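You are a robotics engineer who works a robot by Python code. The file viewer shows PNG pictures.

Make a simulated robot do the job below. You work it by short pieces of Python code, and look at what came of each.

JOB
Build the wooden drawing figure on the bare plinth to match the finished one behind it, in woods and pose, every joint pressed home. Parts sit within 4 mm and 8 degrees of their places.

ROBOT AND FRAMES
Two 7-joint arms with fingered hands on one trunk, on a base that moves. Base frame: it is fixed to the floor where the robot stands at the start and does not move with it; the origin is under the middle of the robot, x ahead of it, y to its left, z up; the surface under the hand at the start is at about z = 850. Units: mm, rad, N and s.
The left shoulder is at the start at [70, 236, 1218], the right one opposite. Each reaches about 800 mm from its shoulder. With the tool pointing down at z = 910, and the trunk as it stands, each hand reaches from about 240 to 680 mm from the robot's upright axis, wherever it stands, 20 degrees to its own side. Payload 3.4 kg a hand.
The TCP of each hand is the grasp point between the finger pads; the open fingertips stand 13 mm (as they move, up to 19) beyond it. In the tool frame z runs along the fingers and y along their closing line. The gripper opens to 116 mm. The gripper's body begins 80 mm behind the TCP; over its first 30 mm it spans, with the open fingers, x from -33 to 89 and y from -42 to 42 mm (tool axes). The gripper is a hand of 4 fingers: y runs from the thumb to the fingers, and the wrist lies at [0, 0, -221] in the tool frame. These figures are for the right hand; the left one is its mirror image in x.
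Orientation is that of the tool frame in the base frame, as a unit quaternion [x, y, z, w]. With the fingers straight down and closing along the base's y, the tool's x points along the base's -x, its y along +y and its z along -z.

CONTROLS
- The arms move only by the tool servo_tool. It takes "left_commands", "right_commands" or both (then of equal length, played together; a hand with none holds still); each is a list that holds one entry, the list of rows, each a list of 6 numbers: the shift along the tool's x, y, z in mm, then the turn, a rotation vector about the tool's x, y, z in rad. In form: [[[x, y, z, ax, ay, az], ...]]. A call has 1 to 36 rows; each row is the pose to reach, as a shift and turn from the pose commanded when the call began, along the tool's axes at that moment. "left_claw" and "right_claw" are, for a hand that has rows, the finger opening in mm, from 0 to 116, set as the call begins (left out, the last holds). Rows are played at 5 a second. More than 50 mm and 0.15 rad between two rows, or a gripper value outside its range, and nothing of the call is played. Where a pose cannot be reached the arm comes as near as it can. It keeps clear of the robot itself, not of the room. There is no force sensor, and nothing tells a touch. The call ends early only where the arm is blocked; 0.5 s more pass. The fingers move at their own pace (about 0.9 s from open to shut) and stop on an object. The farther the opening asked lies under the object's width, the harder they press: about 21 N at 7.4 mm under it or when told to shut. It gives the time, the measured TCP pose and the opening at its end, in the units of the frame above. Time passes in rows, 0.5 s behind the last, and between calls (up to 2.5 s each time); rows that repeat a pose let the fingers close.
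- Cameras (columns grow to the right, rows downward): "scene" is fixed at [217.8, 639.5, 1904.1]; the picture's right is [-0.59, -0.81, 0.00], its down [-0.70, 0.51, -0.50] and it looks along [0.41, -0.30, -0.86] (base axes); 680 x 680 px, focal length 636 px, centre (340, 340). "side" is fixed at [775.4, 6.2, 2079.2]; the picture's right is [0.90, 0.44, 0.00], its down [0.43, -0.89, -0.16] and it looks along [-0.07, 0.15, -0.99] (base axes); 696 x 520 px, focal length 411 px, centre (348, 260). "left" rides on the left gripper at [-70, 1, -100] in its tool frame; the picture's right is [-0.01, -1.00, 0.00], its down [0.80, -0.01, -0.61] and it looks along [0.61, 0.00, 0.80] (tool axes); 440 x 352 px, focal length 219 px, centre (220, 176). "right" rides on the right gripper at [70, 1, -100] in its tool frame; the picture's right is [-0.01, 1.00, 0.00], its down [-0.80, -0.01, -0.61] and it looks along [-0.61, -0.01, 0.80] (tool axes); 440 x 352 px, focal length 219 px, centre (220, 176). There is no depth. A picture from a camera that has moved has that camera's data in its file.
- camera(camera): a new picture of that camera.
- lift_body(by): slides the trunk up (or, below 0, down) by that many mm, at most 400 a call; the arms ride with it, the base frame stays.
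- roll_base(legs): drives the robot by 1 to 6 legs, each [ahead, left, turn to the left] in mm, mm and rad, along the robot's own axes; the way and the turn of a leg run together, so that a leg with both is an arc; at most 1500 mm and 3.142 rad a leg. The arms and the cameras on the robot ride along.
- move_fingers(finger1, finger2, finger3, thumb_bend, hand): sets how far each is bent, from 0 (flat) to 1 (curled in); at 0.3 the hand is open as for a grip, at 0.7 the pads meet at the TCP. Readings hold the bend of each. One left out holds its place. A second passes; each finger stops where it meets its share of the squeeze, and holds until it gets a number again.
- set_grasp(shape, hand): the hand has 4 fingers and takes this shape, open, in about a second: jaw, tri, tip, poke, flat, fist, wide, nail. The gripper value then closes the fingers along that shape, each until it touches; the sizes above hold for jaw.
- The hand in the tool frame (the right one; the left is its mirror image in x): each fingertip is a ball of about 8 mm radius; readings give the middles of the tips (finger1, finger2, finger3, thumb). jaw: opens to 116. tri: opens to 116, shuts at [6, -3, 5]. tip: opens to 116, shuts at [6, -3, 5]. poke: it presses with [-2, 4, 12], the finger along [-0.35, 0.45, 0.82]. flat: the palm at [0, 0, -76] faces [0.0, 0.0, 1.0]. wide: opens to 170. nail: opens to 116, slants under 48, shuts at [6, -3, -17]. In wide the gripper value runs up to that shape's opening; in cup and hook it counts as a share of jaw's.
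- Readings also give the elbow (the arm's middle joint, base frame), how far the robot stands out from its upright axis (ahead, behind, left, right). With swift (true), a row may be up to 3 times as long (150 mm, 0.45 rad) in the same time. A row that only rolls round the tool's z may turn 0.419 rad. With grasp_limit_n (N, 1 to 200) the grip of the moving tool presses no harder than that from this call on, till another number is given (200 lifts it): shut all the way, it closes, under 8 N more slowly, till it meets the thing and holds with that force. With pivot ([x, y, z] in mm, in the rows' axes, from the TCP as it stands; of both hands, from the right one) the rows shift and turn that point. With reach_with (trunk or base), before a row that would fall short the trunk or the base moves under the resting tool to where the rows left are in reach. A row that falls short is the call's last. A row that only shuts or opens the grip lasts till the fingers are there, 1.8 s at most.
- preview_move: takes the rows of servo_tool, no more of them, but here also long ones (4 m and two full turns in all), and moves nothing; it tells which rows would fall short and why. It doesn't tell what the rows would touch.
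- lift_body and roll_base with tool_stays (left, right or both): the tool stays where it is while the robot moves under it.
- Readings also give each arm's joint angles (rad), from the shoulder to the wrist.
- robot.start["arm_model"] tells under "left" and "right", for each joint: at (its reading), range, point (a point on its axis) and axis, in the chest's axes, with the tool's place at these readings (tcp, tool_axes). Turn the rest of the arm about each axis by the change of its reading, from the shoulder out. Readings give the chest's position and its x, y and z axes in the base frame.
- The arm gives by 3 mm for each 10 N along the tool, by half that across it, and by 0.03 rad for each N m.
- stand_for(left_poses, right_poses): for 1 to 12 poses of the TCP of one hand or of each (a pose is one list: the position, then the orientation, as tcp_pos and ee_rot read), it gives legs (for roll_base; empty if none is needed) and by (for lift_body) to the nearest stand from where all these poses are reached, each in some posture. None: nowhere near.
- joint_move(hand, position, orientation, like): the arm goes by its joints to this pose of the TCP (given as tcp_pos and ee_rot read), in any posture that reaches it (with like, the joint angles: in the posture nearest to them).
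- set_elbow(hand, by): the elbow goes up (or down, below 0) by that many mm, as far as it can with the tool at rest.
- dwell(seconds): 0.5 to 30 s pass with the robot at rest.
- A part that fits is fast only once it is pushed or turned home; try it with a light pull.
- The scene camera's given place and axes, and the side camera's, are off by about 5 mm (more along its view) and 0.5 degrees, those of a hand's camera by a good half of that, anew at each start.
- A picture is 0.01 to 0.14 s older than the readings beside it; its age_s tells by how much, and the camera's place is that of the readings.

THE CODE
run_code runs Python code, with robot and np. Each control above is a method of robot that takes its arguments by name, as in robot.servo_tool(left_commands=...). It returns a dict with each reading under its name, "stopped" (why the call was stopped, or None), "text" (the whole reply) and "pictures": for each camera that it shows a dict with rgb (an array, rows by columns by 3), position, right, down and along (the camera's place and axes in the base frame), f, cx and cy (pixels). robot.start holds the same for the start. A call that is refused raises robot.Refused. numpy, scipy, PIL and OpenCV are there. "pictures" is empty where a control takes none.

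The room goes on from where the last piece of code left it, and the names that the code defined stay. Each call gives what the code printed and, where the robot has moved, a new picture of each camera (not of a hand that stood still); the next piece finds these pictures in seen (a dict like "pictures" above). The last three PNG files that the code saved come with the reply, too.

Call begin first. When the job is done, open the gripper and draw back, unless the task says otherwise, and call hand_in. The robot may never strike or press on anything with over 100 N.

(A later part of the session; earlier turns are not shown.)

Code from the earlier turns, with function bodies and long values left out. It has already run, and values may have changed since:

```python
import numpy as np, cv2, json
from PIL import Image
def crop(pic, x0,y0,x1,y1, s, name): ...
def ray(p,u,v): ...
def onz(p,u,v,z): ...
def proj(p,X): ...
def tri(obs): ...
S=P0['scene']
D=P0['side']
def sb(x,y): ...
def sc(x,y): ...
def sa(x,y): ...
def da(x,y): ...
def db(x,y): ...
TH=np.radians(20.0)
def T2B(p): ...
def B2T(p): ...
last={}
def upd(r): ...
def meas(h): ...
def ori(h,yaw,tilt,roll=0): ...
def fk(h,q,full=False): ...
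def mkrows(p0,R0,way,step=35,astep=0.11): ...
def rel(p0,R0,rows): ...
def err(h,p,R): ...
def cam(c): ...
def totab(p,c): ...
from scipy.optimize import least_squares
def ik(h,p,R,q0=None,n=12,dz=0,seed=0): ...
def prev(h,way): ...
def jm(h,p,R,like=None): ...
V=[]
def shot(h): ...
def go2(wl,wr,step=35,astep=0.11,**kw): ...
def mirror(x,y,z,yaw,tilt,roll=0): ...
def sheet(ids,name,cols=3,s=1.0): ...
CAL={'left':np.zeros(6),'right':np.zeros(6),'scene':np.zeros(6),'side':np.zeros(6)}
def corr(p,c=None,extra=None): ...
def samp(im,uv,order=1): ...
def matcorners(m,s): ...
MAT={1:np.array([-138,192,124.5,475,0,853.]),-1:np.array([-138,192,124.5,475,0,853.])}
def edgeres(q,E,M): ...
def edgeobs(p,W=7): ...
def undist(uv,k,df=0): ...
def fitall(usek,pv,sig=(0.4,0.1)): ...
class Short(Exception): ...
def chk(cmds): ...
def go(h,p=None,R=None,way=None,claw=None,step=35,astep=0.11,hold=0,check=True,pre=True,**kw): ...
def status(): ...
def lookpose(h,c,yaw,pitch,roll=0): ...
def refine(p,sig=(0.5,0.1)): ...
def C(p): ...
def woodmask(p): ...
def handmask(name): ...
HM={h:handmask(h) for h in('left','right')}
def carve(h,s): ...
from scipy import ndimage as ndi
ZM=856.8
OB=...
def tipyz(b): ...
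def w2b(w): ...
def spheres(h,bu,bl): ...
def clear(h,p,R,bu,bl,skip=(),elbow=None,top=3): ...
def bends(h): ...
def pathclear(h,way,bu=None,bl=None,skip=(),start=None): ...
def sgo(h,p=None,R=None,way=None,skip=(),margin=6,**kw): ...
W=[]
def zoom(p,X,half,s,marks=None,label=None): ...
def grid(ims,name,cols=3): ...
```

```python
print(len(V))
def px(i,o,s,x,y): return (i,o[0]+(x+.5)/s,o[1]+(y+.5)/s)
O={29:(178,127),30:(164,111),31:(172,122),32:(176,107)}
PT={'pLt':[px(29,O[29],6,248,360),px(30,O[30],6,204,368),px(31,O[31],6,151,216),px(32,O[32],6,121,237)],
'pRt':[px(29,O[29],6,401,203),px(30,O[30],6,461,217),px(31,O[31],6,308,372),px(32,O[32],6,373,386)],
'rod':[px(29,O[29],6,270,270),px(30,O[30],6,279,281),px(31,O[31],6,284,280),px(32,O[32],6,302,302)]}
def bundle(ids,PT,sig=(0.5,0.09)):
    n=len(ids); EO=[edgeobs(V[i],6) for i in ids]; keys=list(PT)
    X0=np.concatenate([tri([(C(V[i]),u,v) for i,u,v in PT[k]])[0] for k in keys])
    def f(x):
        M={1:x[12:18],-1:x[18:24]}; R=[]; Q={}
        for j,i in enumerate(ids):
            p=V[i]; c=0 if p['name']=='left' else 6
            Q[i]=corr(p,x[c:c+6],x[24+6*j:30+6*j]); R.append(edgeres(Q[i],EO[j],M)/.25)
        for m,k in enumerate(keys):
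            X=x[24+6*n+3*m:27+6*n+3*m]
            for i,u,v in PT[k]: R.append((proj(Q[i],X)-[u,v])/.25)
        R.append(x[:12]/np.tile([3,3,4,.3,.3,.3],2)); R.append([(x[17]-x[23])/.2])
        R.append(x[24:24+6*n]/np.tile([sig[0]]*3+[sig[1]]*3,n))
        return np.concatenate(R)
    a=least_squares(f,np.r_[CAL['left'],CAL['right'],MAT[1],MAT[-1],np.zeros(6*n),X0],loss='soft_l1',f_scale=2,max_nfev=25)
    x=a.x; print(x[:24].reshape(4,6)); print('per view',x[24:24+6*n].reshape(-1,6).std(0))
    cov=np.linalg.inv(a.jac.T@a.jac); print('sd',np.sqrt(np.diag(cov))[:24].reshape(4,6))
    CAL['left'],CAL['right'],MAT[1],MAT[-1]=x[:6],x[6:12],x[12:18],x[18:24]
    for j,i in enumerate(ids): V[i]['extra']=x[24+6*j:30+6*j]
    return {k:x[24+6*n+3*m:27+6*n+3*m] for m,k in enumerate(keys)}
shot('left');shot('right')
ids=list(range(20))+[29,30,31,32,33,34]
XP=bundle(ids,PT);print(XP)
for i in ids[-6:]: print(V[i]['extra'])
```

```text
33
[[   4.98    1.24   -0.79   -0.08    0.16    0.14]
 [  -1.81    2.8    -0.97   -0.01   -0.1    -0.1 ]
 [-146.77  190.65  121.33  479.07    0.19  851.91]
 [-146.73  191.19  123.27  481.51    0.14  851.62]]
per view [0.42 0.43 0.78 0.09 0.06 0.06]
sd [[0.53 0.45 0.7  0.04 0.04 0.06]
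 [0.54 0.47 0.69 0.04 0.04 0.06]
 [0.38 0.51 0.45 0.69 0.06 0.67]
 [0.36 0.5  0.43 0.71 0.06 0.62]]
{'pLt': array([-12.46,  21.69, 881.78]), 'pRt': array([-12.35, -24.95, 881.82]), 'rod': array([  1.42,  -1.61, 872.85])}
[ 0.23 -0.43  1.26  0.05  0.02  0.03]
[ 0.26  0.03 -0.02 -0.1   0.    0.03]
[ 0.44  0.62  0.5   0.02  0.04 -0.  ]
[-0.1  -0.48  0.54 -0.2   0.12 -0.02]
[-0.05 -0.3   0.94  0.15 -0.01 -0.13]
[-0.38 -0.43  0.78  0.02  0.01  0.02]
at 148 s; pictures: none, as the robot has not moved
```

```python
ZM=851.8
def rectimg(p,xy,hw,z0,z1,s):
    q=C(p); xy=np.asarray(xy,float)[:2]; d=xy-q['position'][:2]; d/=np.linalg.norm(d); rt=np.array([d[1],-d[0]])
    a=(np.arange(int(2*hw*s))+.5)/s-hw; z=z1-(np.arange(int((z1-z0)*s))+.5)/s
    G=np.zeros((len(z),len(a),3)); G[...,:2]=xy+a[None,:,None]*rt; G[...,2]=z[:,None]
    uv=(proj(q,G)-.5).astype(np.float32)
    return cv2.remap(p['rgb'],uv[...,0],uv[...,1],cv2.INTER_CUBIC,borderMode=cv2.BORDER_CONSTANT),a,z,rt
def rect(p,xy,hw,z0,z1,s,gam=1.,label='',axis=True):
    im,a,z,rt=rectimg(p,xy,hw,z0,z1,s)
    if gam!=1: im=(255*(im/255.)**gam).astype(np.uint8)
    im=np.ascontiguousarray(im); H,Wd=im.shape[:2]
    for zz in range(int(np.ceil(z0/5)*5),int(z1)+1,5):
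        y=int(round((z1-zz)*s-.5)); L=9 if zz%10==0 else 4
        im[max(y,0):y+1,:L]=(0,255,0); im[max(y,0):y+1,-L:]=(0,255,0)
        if axis: im[max(y,0):y+1,Wd//2-1:Wd//2+1]=(0,255,0)
        if zz%(10 if s>=4 else 20)==0: cv2.putText(im,str(zz),(10,y+4),0,.35,(0,255,0),1,cv2.LINE_AA)
    for aa in range(-int(hw//5*5),int(hw)+1,5):
        x=int(round((aa+hw)*s-.5)); im[-(9 if aa%10==0 else 4):,max(x,0):x+1]=(0,255,0)
    cv2.putText(im,'%s r=(%.2f,%.2f)'%(label,*rt),(40,11),0,.38,(255,255,0),1,cv2.LINE_AA)
    return im
for i in range(20,29): V[i]['extra']=np.zeros(6)
print(tri([(C(V[20]),203.5,152),(C(V[21]),212.5,158),(C(V[24]),180.5,203),(C(V[25]),187.3,139)]))
grid([rect(V[28],(353,202),30,860,1010,6,.8),rect(V[27],(353,202),30,980,1130,6,.8),rect(V[26],(377,202),30,1090,1240,6,.8),rect(V[25],(377,202),30,1170,1320,6,.8)],'a.png',4)
```

```text
(array([ 379.42,  205.13, 1269.45]), [array([-0.1, -0.9]), array([0.3, 1.4]), array([-0.3, -1. ]), array([-0.4,  0.1])])
at 148 s; pictures: a.png
```

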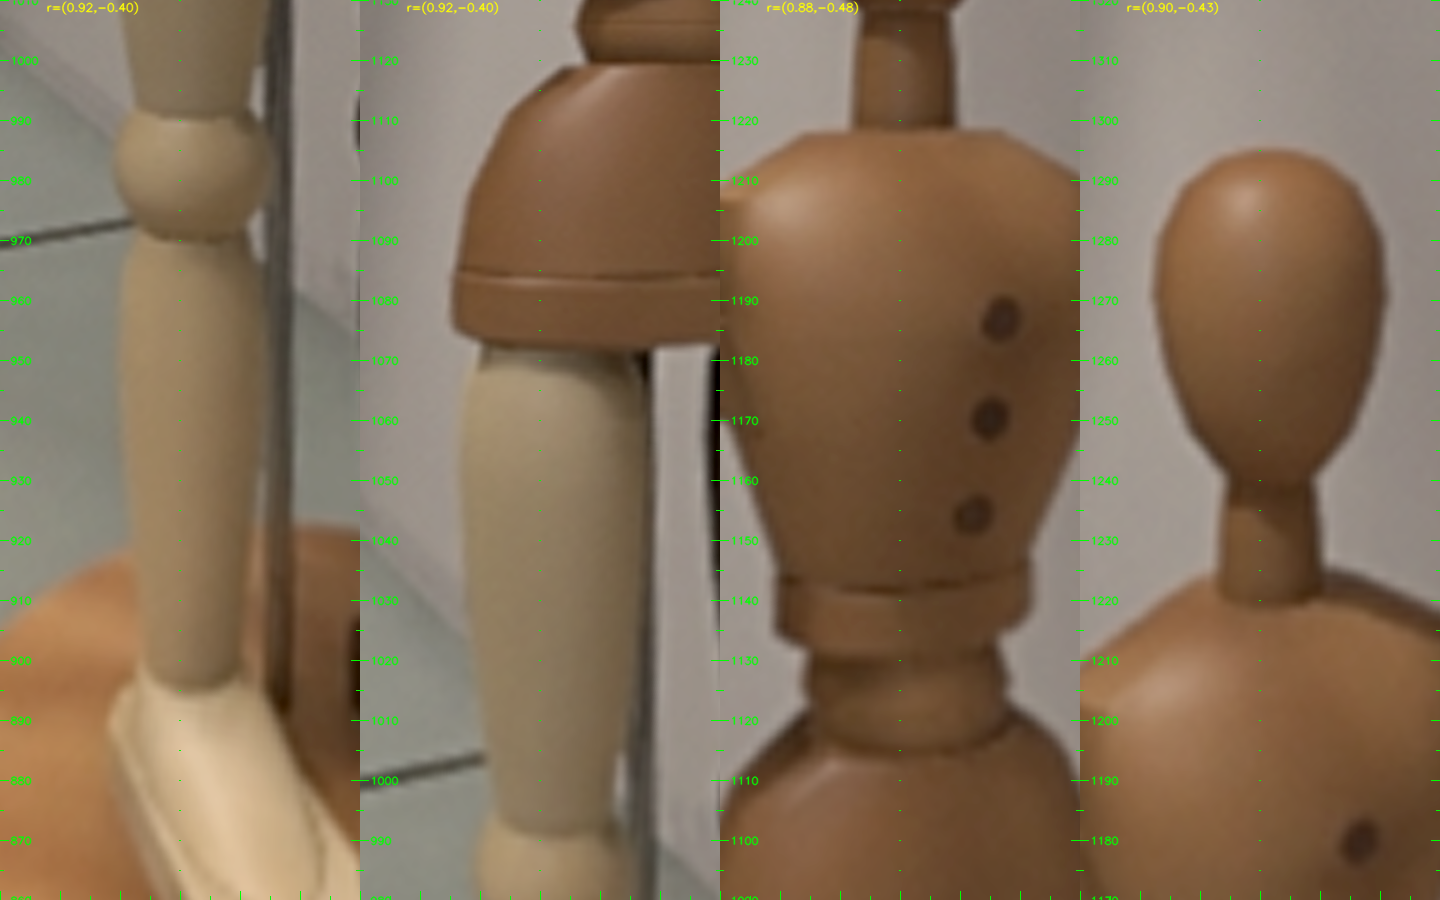

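```python
for k,(a,b,r) in list(OB.items()):
    if k not in('ref','refarm','easel'): OB[k]=(np.array(a)-[0,0,4],np.array(b)-[0,0,4],r)
OB['rod']=((1.4,-1.6,872),(1.4,-1.6,1083),3.3)
ZP=872.8
def PIN(h): return np.array([-19. if h=='right' else 19.,0,4.7])
def tcpfor(h,X,R): return np.asarray(X,float)-R@PIN(h)
print(tri([(C(V[2]),50,60),(C(V[12]),880+63-880,117)]))
R=ori('left',-90,50)
for X in [(-93,317,862),(-28,21.7,883)]:
    p=tcpfor('left',X,R); print(p,clear('left',p,R,0,w2b(70),skip=('foot_l',)))
    for o in ik('left',p,R,n=6,dz=-100): print('   ',round(o[0],2),o[1],o[2])
print(B2T(onz(D,385,62,852)),B2T(onz(D,320,55,852)),B2T(onz(S,108,601,1100)))
```

```text
(array([151.22, 515.21, 830.03]), [array([30.6,  3.3]), array([-31.7,  -1. ])])
[-93.   308.39 879.58] [(2.0, 'table'), (4.1, 'uarm_d'), (32.7, 'easel')]
    0.22 [ 1.69  0.03  2.34  1.48 -1.66 -1.68 -1.41] [-168.47  261.72 1323.32]
    0.17 [ 1.13  1.34 -1.64  1.48 -0.65  1.14  2.83] [-359.18  492.98 1270.  ]
[-28.    13.09 900.58] [(-1.2, 'plinth'), (15.5, 'rod'), (23.0, 'table')]
    0.43 [ 0.7   0.58 -0.89  1.57 -1.56  1.1  -2.58] [-272.4   364.98 1138.  ]
    0.09 [ 1.81  0.46 -2.47  1.57  0.21  0.51  2.77] [-190.38  338.6  1348.6 ]
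[159.45 553.83 852.  ] [-56.42 556.66 852.  ] [ 111.26  527.53 1100.  ]
at 148 s; pictures: none, as the robot has not moved
```

```python
def clear(h,p,R,bu,bl,skip=(),elbow=None,top=3):
    S=spheres(h,bu,bl); P=S[:,:3]@R.T+p; r=S[:,3]
    if elbow is not None:
        w=P[-1]; t=np.linspace(.15,1,7)[:,None]; P=np.vstack([P,w+(elbow-w)*t]); r=np.r_[r,[50]*6,65]
    out={'none':999}
    m=P[:,0]>-178-r
    if m.any() and 'table' not in skip: out['table']=np.min(P[m,2]-r[m])-ZM
    m=np.hypot(P[:,0]+5,P[:,1]+2)<72+r*.7
    if m.any() and 'plinth' not in skip: out['plinth']=np.min(P[m,2]-r[m])-ZP
    for k,(a,b,rr) in OB.items():
        if k in skip: continue
        a=np.array(a,float);b=np.array(b,float);t=np.clip((P-a)@(b-a)/((b-a)@(b-a)),0,1)
        out[k]=np.min(np.linalg.norm(P-a-t[:,None]*(b-a),axis=1)-r)-rr
    return sorted([(round(float(v),1),k) for k,v in out.items()])[:top]
OB['easel']=((-70,580,870),(110,580,1080),55);OB['easel2']=((140,580,870),(110,580,1080),55)
def basepos(): return B2T(list(last['robot x, y, heading'][:2])+[0])[:2]
def baseto(x=None,y=None,z=None,margin=25,skip=()):
    b=basepos(); d=np.array([0 if x is None else x-b[0],0 if y is None else y-b[1],0]); dz=0 if z is None else z-last['chest position'][2]
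    path=[(0,0,dz*t) for t in np.linspace(0,1,6)]+[d*t+[0,0,dz] for t in np.linspace(0,1,30)] if dz>0 else [d*t for t in np.linspace(0,1,30)]+[d+[0,0,dz*t] for t in np.linspace(0,1,6)]
    for h in('left','right'):
        p,R=meas(h); e=B2T(last[h+'_elbow'])
        c=min(clear(h,p+s,R,*bends(h),skip=skip,elbow=e+s)[0] for s in path)
        if c[0]<margin: raise Short('base move: %s %s'%(h,c))
    if dz>3: upd(robot.lift_body(by=float(dz)))
    if np.linalg.norm(d)>3:
        a=last['robot x, y, heading'][2]-TH; c,s=np.cos(a),np.sin(a)
        upd(robot.roll_base(legs=[[float(c*d[0]+s*d[1]),float(-s*d[0]+c*d[1]),float(-a) if abs(a)>.02 else 0]]))
    if dz<-3: upd(robot.lift_body(by=float(dz)))
def fing(h,u=None,l=None,n=1):
    a={}
    if u is not None: a.update(finger1=float(u),thumb_bend=float(u))
    if l is not None: a.update(finger2=float(l),finger3=float(l))
    for i in range(n): r=upd(robot.move_fingers(hand=h,**a))
    return r
def tips(h): return np.array(last[h+'_fingertips'])
sgo('right',(-110,-330,1200),ori('right',30,40))
sgo('left',(-60,170,1160),ori('left',-60,50))
baseto(-520,200,1260);status()
R=ori('left',-90,50)
sgo('left',tcpfor('left',(-93,340,1000),R),R)
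fing('left',0,w2b(85),2)
sgo('left',tcpfor('left',(-93,330,925),R),R);shot('left');status();print(tips('left'))
```

```text
base [-520.96  201.32] 0.1 chest z 1259.2
left [ -70.19  372.04 1110.2 ] q [0.361, 1.278, -0.291, 2.232, -1.457, 0.977, -1.937] elbow [-393.  699. 1185.] w 168.7
right [-120.89 -127.76 1150.1 ] q [-0.62, 1.124, 1.038, 2.377, -1.534, 1.382, -1.621] elbow [-498. -292. 1171.] w 168.8
base [-520.96  201.32] 0.1 chest z 1259.2
left [-93.11 320.47 943.2 ] q [0.361, 0.881, -0.604, 1.827, -1.449, 1.161, -2.714] elbow [-362.  638. 1093.] w 169.2
right [-121.57 -127.3  1150.3 ] q [-0.62, 1.122, 1.038, 2.379, -1.536, 1.382, -1.621] elbow [-498. -292. 1171.] w 168.8
[[-19.   91.5 -11.6]
 [ 19.4  50.7   4.6]
 [ 19.  -49.3   4.6]
 [-18.8 -91.9 -11.4]]
at 160 s; pictures: scene, right, left, side
```

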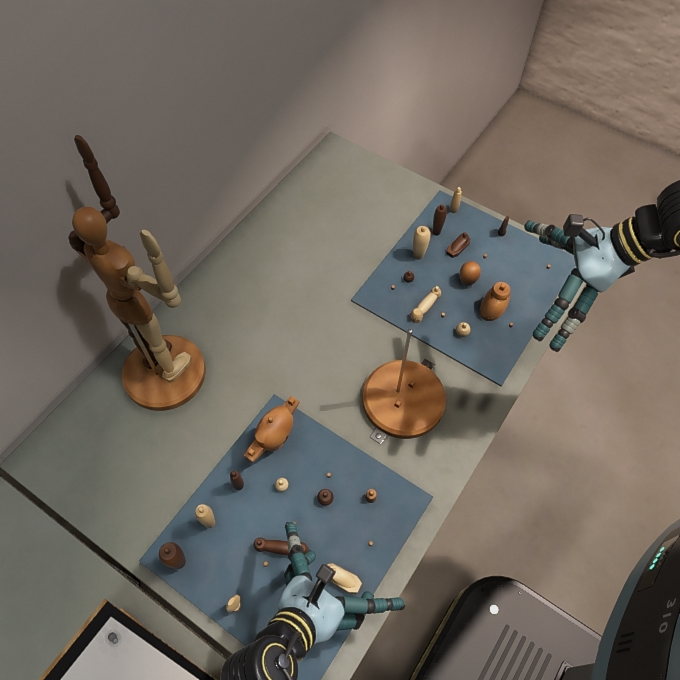

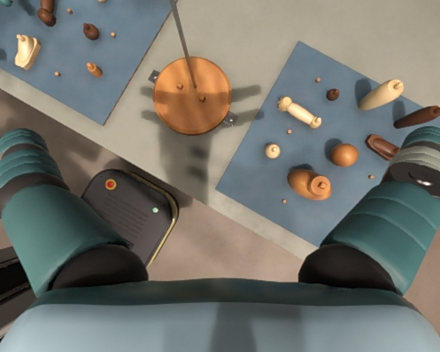

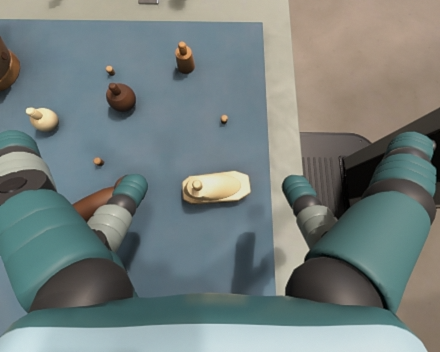

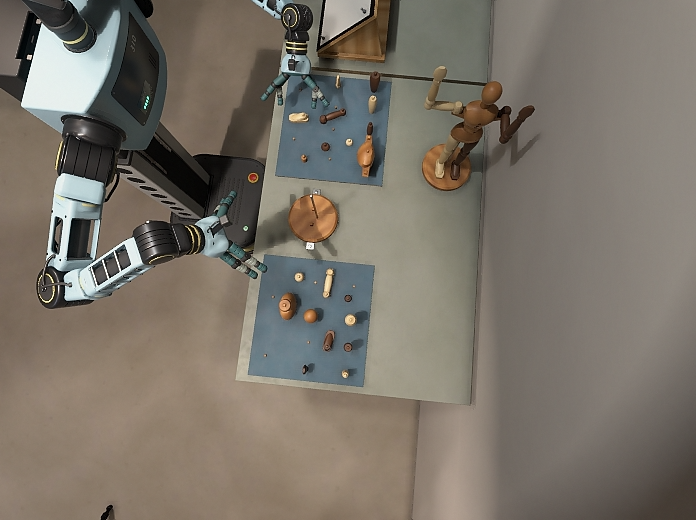

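```python
def ortho(p,xy,z,hw,s,gam=1.,label='',lines=()):
    "top view on the plane z; picture up = +x, left = +y"
    q=C(p); a=(np.arange(int(2*hw*s))+.5)/s-hw
    G=np.zeros((len(a),len(a),3)); G[...,0]=xy[0]-a[:,None]; G[...,1]=xy[1]-a[None,:]; G[...,2]=z
    uv=(proj(q,G)-.5).astype(np.float32); im=cv2.remap(p['rgb'],uv[...,0],uv[...,1],cv2.INTER_CUBIC)
    if gam!=1: im=(255*(im/255.)**gam).astype(np.uint8)
    im=np.ascontiguousarray(im)
    for x in range(int(np.ceil((xy[0]-hw)/10)*10),int(xy[0]+hw)+1,10):
        r=int(round((xy[0]-x+hw)*s-.5)); cv2.putText(im,str(x),(1,r+4),0,.35,(0,255,0),1,cv2.LINE_AA)
        for y in range(int(np.ceil((xy[1]-hw)/10)*10),int(xy[1]+hw)+1,10):
            c=int(round((xy[1]-y+hw)*s-.5)); im[max(r-1,0):r+1,max(c-1,0):c+1]=(0,255,0)
    for y in range(int(np.ceil((xy[1]-hw)/10)*10),int(xy[1]+hw)+1,10):
        c=int(round((xy[1]-y+hw)*s-.5)); cv2.putText(im,str(y),(c-12,im.shape[0]-3),0,.35,(0,255,0),1,cv2.LINE_AA)
    for Ln in lines:
        uvp=proj(q,np.asarray(Ln,float)); P=np.array([onz(q,u,v,z) for u,v in uvp])
        pts=np.stack([(xy[1]-P[:,1]+hw)*s-.5,(xy[0]-P[:,0]+hw)*s-.5],1)
        cv2.polylines(im,[np.round(pts*16).astype(np.int32)],False,(255,0,0),1,cv2.LINE_AA,4)
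    cv2.putText(im,'%s z=%g'%(label,z),(40,11),0,.38,(255,255,0),1,cv2.LINE_AA)
    return im
print(refine(V[-1]),V[-1]['extra'])
p=cam('right');V.append(p);print(refine(p),p['extra'])
grid([ortho(V[35],(-93,317),862,40,6,1.5),ortho(V[16],(-93,317),862,40,6,1.5),ortho(V[18],(-93,317),862,40,6,1.5),rect(V[31],(-93,317),40,830,910,6),rect(V[36],(-93,317),40,830,910,6),rect(V[34],(-93,317),40,830,910,6)],'a.png')
```

```text
52 [-0.97 -0.34 -0.1   0.19 -0.03  0.1 ]
91 [-2.03 -0.08  1.2  -0.    0.07  0.06]
at 160 s; pictures: a.png
```

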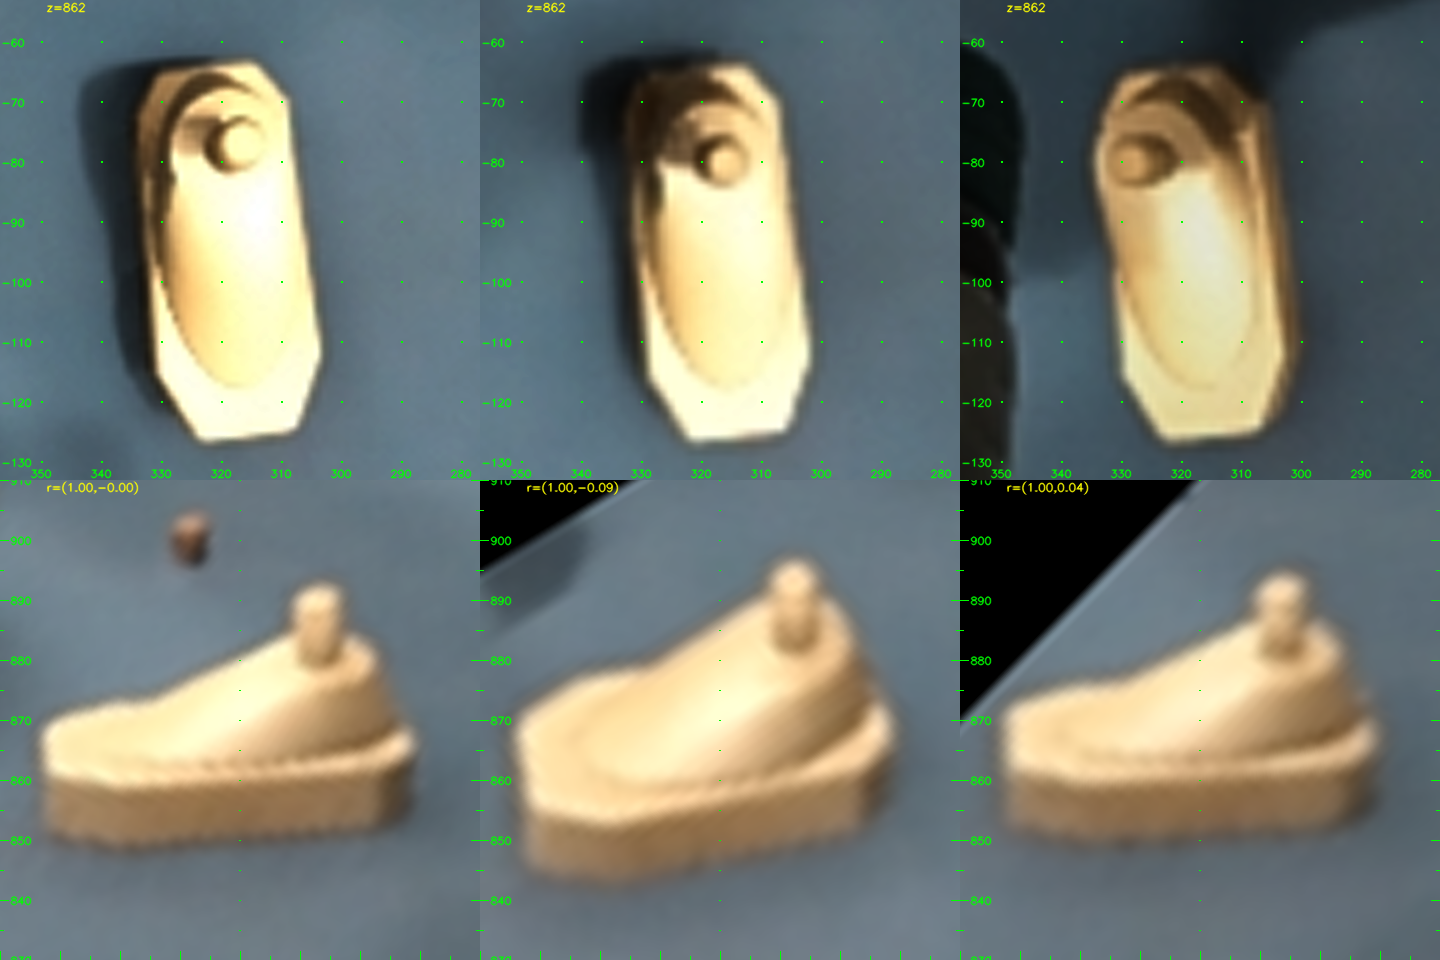

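```python
def wtips(h):
    p,R=meas(h); return tips(h)@R.T+p
def step(h,d,rv=(0,0,0),n=1,hold=0,**kw):
    "relative move in table axes (rv in deg, about the TCP unless pivot)"
    p0,R0=meas(h); d=R0.T@np.asarray(d,float); r=R0.T@np.radians(rv)
    rows=[[float(x) for x in np.r_[d,r]*(i+1)/n] for i in range(n)]; rows+=[rows[-1]]*hold
    return upd(robot.servo_tool(**{h+'_commands':[rows]},**kw))
R=ori('left',-84.7,50); Xg=np.array([-94.7,318.2,862])
fing('left',0,w2b(76))
sgo('left',tcpfor('left',Xg+[0,0,30],R),R,skip=('foot_l',))
print(pathclear('left',[(tcpfor('left',Xg,R),R)],skip=('foot_l',)))
go('left',tcpfor('left',Xg+[0,0,6],R),R,step=10)
print(wtips('left')[1:3].ravel(),meas('left')[0])
for i in range(5):
    step('left',(0,0,-2)); print(wtips('left')[1:3].ravel(),meas('left')[0],tips('left')[1:3].ravel())
step('left',(0,0,4)); print(wtips('left')[1:3].ravel(),meas('left')[0])
```

```text
[(2.0, 'table'), (6.5, 'uarm_d'), (51.1, 'easel')]
[ -48.17  321.6   868.52 -140.35  313.8   868.91] [-93.22 309.34 886.2 ]
[ -49.28  321.69  867.91 -141.47  314.    868.18] [-94.36 309.43 885.5 ] [ 18.6  46.    5.5  19.  -46.5   4.1]
[ -49.82  322.52  864.01 -142.01  314.84  864.28] [-94.9  310.27 881.6 ] [ 18.6  46.    5.5  19.  -46.5   4.1]
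[ -50.08  322.41  863.71 -142.27  314.72  863.98] [-95.16 310.15 881.3 ] [ 18.6  46.    5.5  19.  -46.5   4.1]
[ -50.3   322.35  863.91 -140.72  314.04  862.77] [-94.46 310.32 881.3 ] [ 18.3  45.1   5.3  19.4 -45.7   5.7]
[ -48.42  321.02  865.11 -140.35  312.83  864.87] [-92.56 309.1  882.6 ] [ 18.3  45.1   5.3  18.9 -47.2   5.2]
[ -48.29  321.53  864.32 -139.98  312.88  865.06] [-93.01 309.05 882.6 ]
at 166 s; pictures: scene, left, side
```

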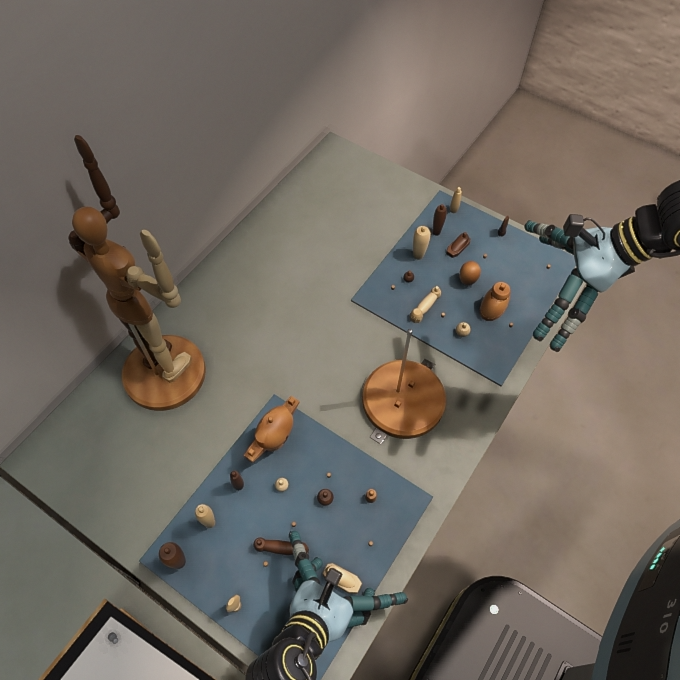

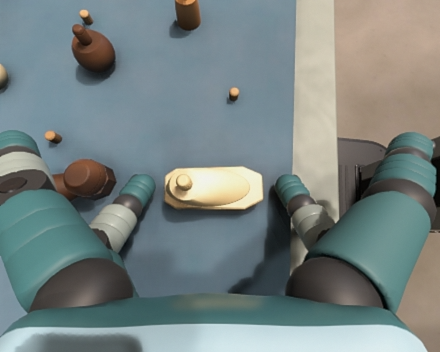

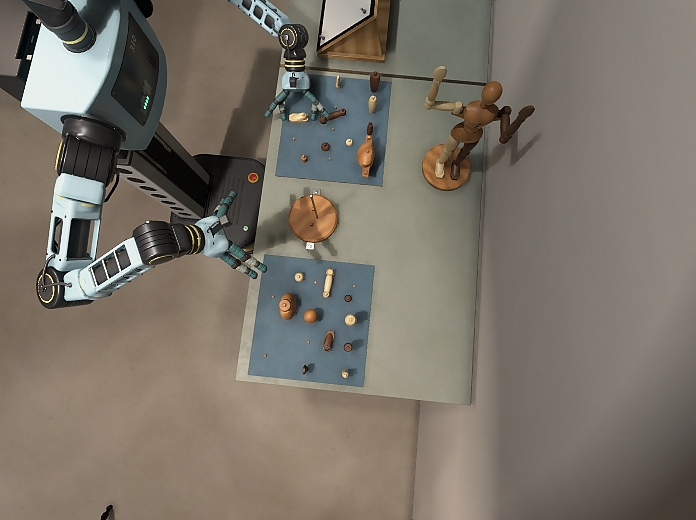

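```python
step('left',(0,0,2.5)); print(wtips('left')[1:3].ravel(),meas('left')[0]); shot('left')
MT=[4.0]
def edgeres(q,E,M,t=None):
    t=MT[0] if t is None else t
    res=np.zeros(len(E))
    for s in(1,-1):
        Cn=matcorners(M[s],s); cen=Cn.mean(0)
        for e in range(4):
            m=(E[:,0]==s)&(E[:,1]==e)
            if not m.any(): continue
            a,b=Cn[e].copy(),Cn[(e+1)%4].copy(); mid=(a+b)/2
            if (q['position']-mid)[:2]@(mid-cen)[:2]>0: a[2]-=t;b[2]-=t
            n=np.cross(a-q['position'],b-q['position']); nc=np.array([n@q['right'],n@q['down'],n@q['along']]); nc/=np.linalg.norm(nc[:2])
            res[m]=(E[m,2]-q['cx'])*nc[0]+(E[m,3]-q['cy'])*nc[1]+q['f']*nc[2]
    return res
def bundle(ids,PT,sig=(0.6,0.09),zprior=None):
    n=len(ids); EO=[edgeobs(V[i],6) for i in ids]; keys=list(PT)
    X0=np.concatenate([tri([(C(V[i]),u,v) for i,u,v in PT[k]])[0] for k in keys])
    def f(x):
        M={1:x[12:18],-1:x[18:24]}; R=[]; Q={}
        for j,i in enumerate(ids):
            p=V[i]; c=0 if p['name']=='left' else 6
            Q[i]=corr(p,x[c:c+6],x[24+6*j:30+6*j]); R.append(edgeres(Q[i],EO[j],M,x[-1])/.25)
        for m,k in enumerate(keys):
            X=x[24+6*n+3*m:27+6*n+3*m]
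            for i,u,v in PT[k]: R.append((proj(Q[i],X)-[u,v])/.25)
        R.append(x[:12]/np.tile([3,3,4,.3,.3,.3],2)); R.append([(x[17]-x[23])/.2,(x[-1]-3)/5])
        if zprior: R.append([(x[17]-zprior[0])/zprior[1]])
        R.append(x[24:24+6*n]/np.tile([sig[0]]*3+[sig[1]]*3,n))
        return np.concatenate(R)
    a=least_squares(f,np.r_[CAL['left'],CAL['right'],MAT[1],MAT[-1],np.zeros(6*n),X0,MT[0]],loss='soft_l1',f_scale=2,max_nfev=25)
    x=a.x; print(x[:24].reshape(4,6),'t',x[-1],'cost',a.cost); print('per view',x[24:24+6*n].reshape(-1,6).std(0))
    CAL['left'],CAL['right'],MAT[1],MAT[-1]=x[:6],x[6:12],x[12:18],x[18:24]; MT[0]=x[-1]
    for j,i in enumerate(ids): V[i]['extra']=x[24+6*j:30+6*j]
    return {k:x[24+6*n+3*m:27+6*n+3*m] for m,k in enumerate(keys)}
ids=list(range(20))+list(range(29,38))
XP=bundle(ids,PT);print(XP)
for i in ids[-9:]: print(V[i]['extra'])
```

```text
[ -47.71  322.32  865.08 -139.82  312.75  865.03] [-92.88 309.11 882.7 ]
[[   3.38    1.12   -3.     -0.02    0.16    0.17]
 [  -0.17    2.44   -3.3    -0.01   -0.14   -0.09]
 [-146.    190.31  123.67  480.24    0.17  855.23]
 [-145.7   190.62  125.49  482.02    0.12  855.33]] t 5.737380269782674 cost 414.1475623425714
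per view [0.49 0.35 0.63 0.05 0.06 0.06]
{'pLt': array([-10.27,  22.35, 880.93]), 'pRt': array([-10.12, -25.32, 880.92]), 'rod': array([  3.92,  -1.48, 871.85])}
[-0.08 -0.53  0.82  0.02 -0.02  0.07]
[ 0.25  0.41 -0.05  0.05  0.02 -0.04]
[ 0.77  0.44 -0.08  0.01  0.05  0.04]
[-0.32 -0.13  0.27 -0.06  0.16 -0.02]
[ 0.24  0.08  1.04  0.12 -0.05 -0.14]
[-0.27 -0.43  1.02  0.    0.01  0.01]
[-0.05 -0.25 -0.16  0.06  0.    0.1 ]
[ 0.22  0.19  0.4  -0.04 -0.12  0.05]
[ 0.16  0.   -0.05  0.02  0.03  0.08]
at 167 s; pictures: scene, side
```

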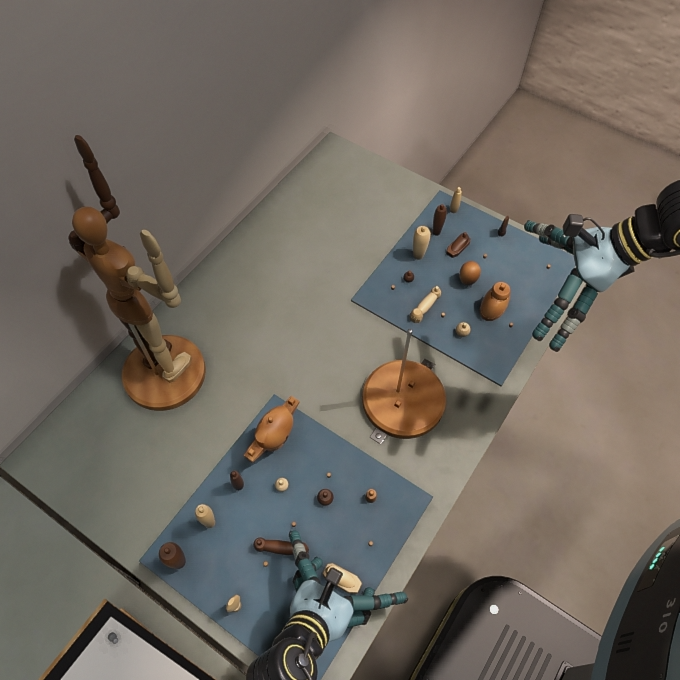

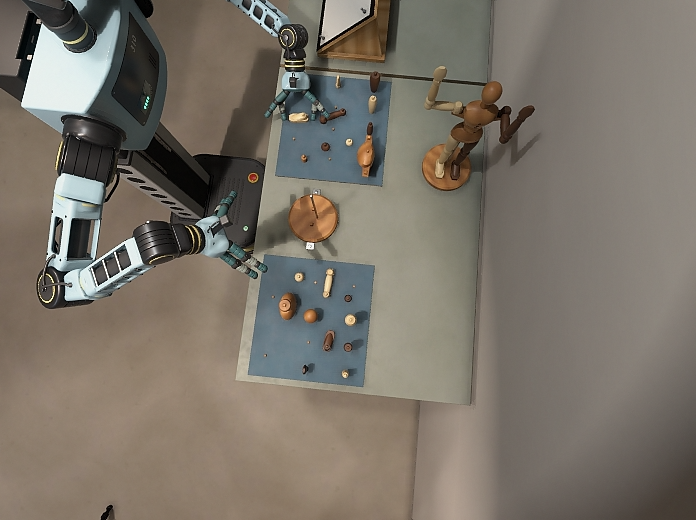

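```python
ZM=855.5;ZP=872.0
for k,(a,b,r) in list(OB.items()):
    if k not in('ref','refarm','easel','easel2','rod'): OB[k]=(np.array(a)+[0,0,3],np.array(b)+[0,0,3],r)
OB['rod']=((3.9,-1.5,872),(3.9,-1.5,1083),3.3)
def circ(c,r,n=24,z=None):
    t=np.linspace(0,2*np.pi,n+1); c=np.asarray(c,float); return c+r*np.stack([np.cos(t),np.sin(t),0*t],1)
def tipw(p,T):
    "world places of tool-frame points, by the refined pose of this hand picture"
    q0=corr(p);q1=C(p); M0=np.stack([q0['right'],q0['down'],q0['along']],1);M1=np.stack([q1['right'],q1['down'],q1['along']],1)
    P=np.asarray(T)@p['tcp'][1].T+p['tcp'][0]
    return (P-q0['position'])@M0@M1.T+q1['position']
t=tipw(V[-1],tips('left'))[1:3];print(t)
grid([ortho(V[-1],(-94,317),866,60,6,1.5,lines=[t,circ(t[0],8),circ(t[1],8)])],'a.png')
```

```text
[[ -47.93  322.19  865.14]
 [-140.05  312.75  865.1 ]]
at 167 s; pictures: a.png
```

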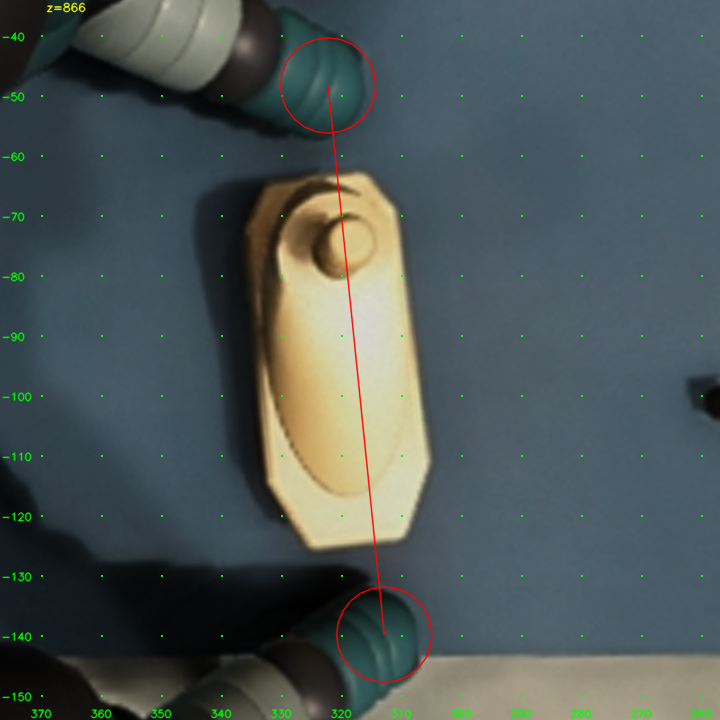

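```python
step('left',(0,2,-0.7)); print(wtips('left')[1:3].ravel())
r=fing('left',None,.7); print(r['left_bend'],tips('left')[1:3].ravel(),r['left_width'])
r=upd(robot.dwell(seconds=.5)); print(r['left_bend'],tips('left')[1:3].ravel(),wtips('left')[1:3].ravel())
a=shot('left')
step('left',(0,0,25),n=5); print(last['left_bend'],tips('left')[1:3].ravel(),wtips('left')[1:3].ravel())
b=shot('left')
grid([cv2.resize(p['rgb'][130:250,130:310],None,fx=4,fy=4,interpolation=cv2.INTER_CUBIC) for p in(a,b)],'a.png')
```

```text
[ -47.04  324.21  865.15 -139.15  314.67  865.18]
[0.0, 0.5, 0.5, 0.02] [ 19.3  36.9   7.7  19.6 -37.1   7.1] 169.2
[0.0, 0.5, 0.5, 0.02] [ 19.3  36.9   7.7  19.6 -37.1   7.1] [ -56.68  322.38  864.53 -130.4   315.91  864.62]
[0.0, 0.5, 0.5, 0.02] [ 19.3  36.9   7.7  18.5 -36.4   9. ] [ -57.43  322.01  886.26 -130.24  313.42  885.89]
at 171 s; pictures: scene, left, side, a.png
```

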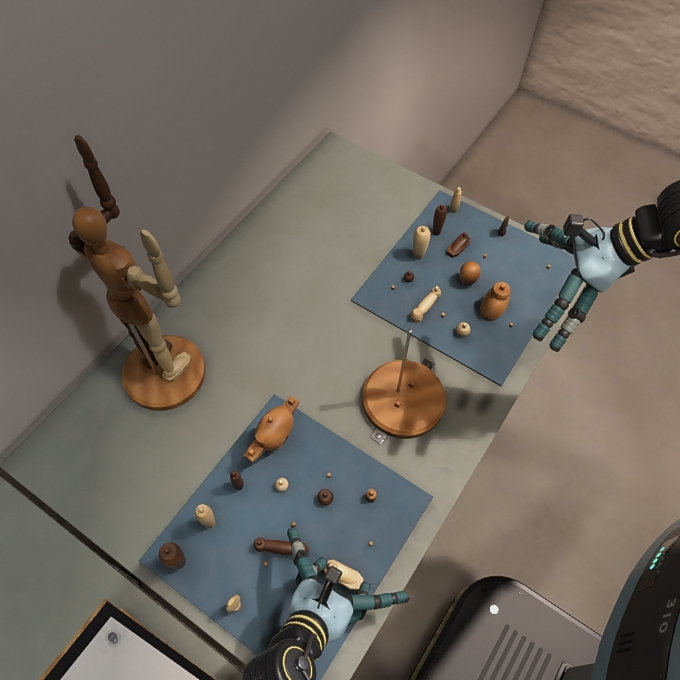

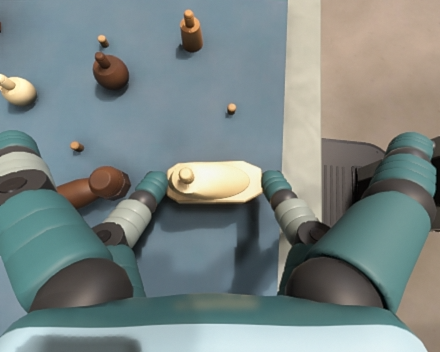

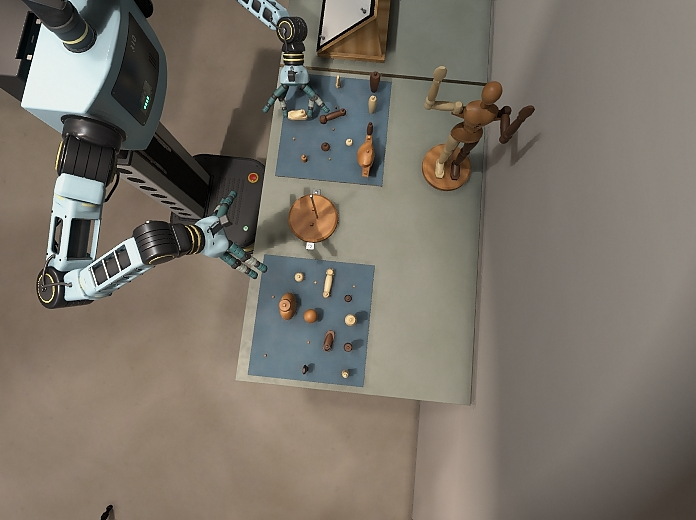

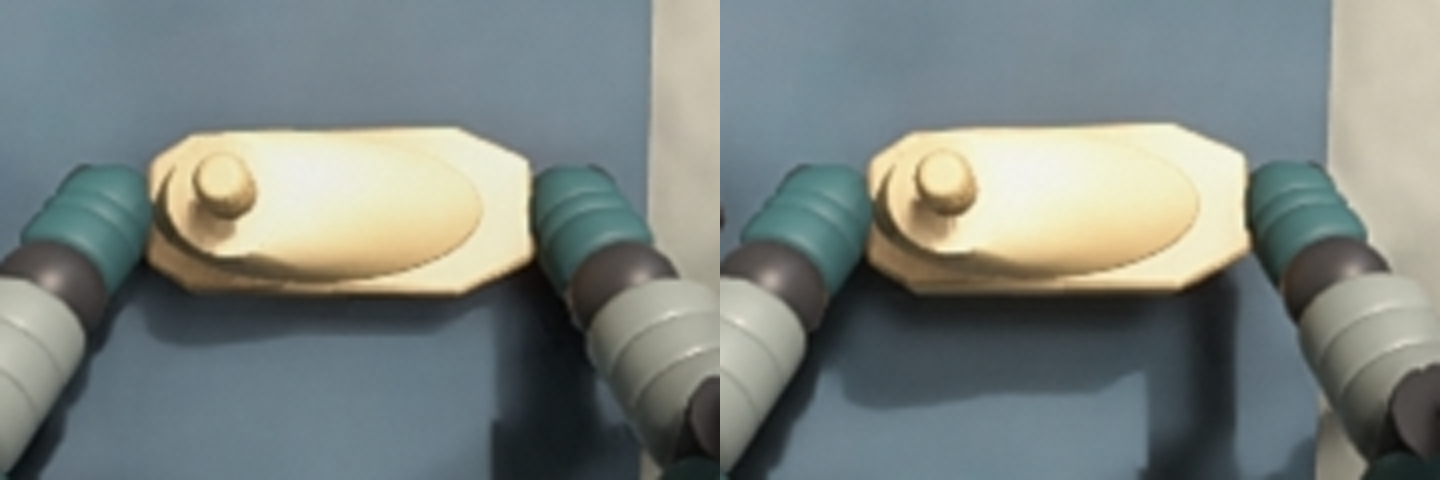

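```python
del OB['foot_l']
R=meas('left')[1]
sgo('left',(-95,310,1090),R,margin=3)
baseto(-520,0);status()
sgo('left',(-40,130,1130),ori('left',-85,105))
p,Rr=lookpose('right',(-90,-40,1150),72,18)
print(p)
sgo('right',way=[((-90,-200,1150),ori('right',55,80)),(p,Rr)])
a=shot('right');status()
X=tipw(a,[[0,0,0]]) ;Xl=wtips('left')[1:3].mean(0)
grid([zoom(a,Xl,60,7)],'a.png')
```

```text
base [-523.1     3.95] -0.2 chest z 1258.1
left [ -94.61  108.18 1090.4 ] q [0.567, 0.981, -0.492, 2.094, -1.388, 1.251, -2.272] elbow [-338.  456. 1133.] w 169.2
right [-119.6  -327.44 1150.2 ] q [-0.62, 1.121, 1.038, 2.379, -1.536, 1.382, -1.621] elbow [-494. -491. 1172.] w 168.8
[ -54.64   72.07 1116.99]
Traceback (most recent call last):
  File "code33", line 9, in <module>
    sgo('right',way=[((-90,-200,1150),ori('right',55,80)),(p,Rr)])
    ~~~^^^^^^^^^^^^^^^^^^^^^^^^^^^^^^^^^^^^^^^^^^^^^^^^^^^^^^^^^^^
  File "code22", line 56, in sgo
    if c[0][0]<margin: raise Short('clearance %s'%c)
                       ^^^^^^^^^^^^^^^^^^^^^^^^^^^^^
Short: clearance [(-11.2, 'rod'), (110.1, 'pelvis2'), (123.5, 'knee_l')]
at 177 s; pictures: scene, right, left, side
```

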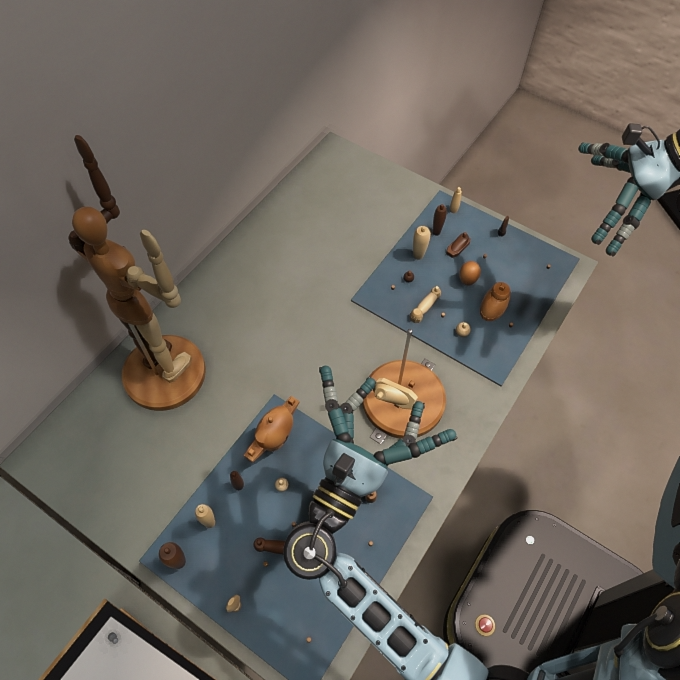

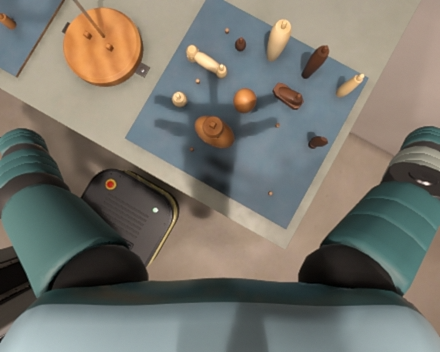

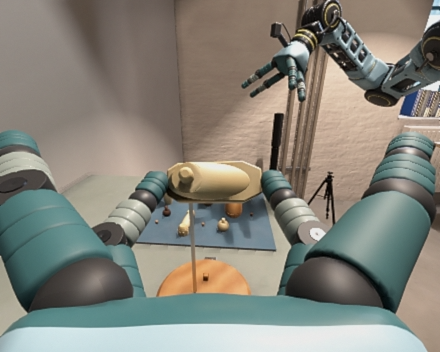

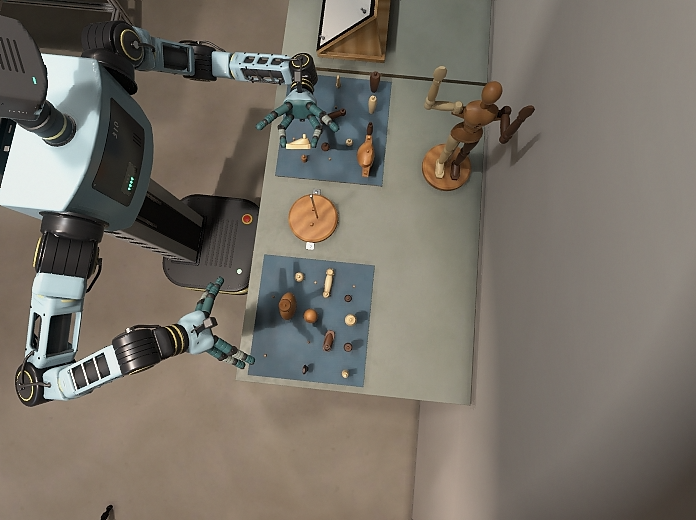

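```python
def handgap(pl=None,pr=None):
    A=[]
    for h,ps in(('left',pl),('right',pr)):
        p,R=meas(h) if ps is None else ps; S=spheres(h,*bends(h)); A.append((S[:,:3]@R.T+p,S[:,3]))
    return float(np.min(np.linalg.norm(A[0][0][:,None]-A[1][0][None],axis=2)-A[0][1][:,None]-A[1][1][None]))
def pathclear(h,way,bu=None,bl=None,skip=(),start=None):
    u,l=bends(h); bu=u if bu is None else bu; bl=l if bl is None else bl
    p0,R0=meas(h) if start is None else start; best={}
    for p,R in mkrows(p0,R0,way,6,.04):
        c=clear(h,p,R,bu,bl,skip,top=6)
        if 'other' not in skip: c.append((round(handgap(**{'p'+h[0]:(p,R)}),1),'other'))
        for v,k in c: best[k]=min(best.get(k,1e9),v)
    return sorted([(v,k) for k,v in best.items()])[:3]
sgo('left',(-40,140,1220),ori('left',-85,105))
p,Rr=lookpose('right',(-90,-50,1240),72,18)
sgo('right',way=[((-70,-200,1230),ori('right',55,80)),(p,Rr)])
a=shot('right');status()
Xl=wtips('left')[1:3].mean(0)
grid([zoom(a,Xl,50,8,marks=[Xl])],'a.png')
```

```text
base [-523.1     3.95] -0.2 chest z 1259.2
left [ -40.37  142.29 1221.7 ] q [0.353, 0.574, -0.068, 1.74, -0.803, 1.234, -2.745] elbow [-341.  385. 1050.] w 169.2
right [ -57.01   63.53 1205.6 ] q [0.346, 0.367, -0.578, 1.981, -1.164, 0.489, -2.803] elbow [-341. -319. 1020.] w 168.8
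at 182 s; pictures: scene, right, left, side, a.png
```

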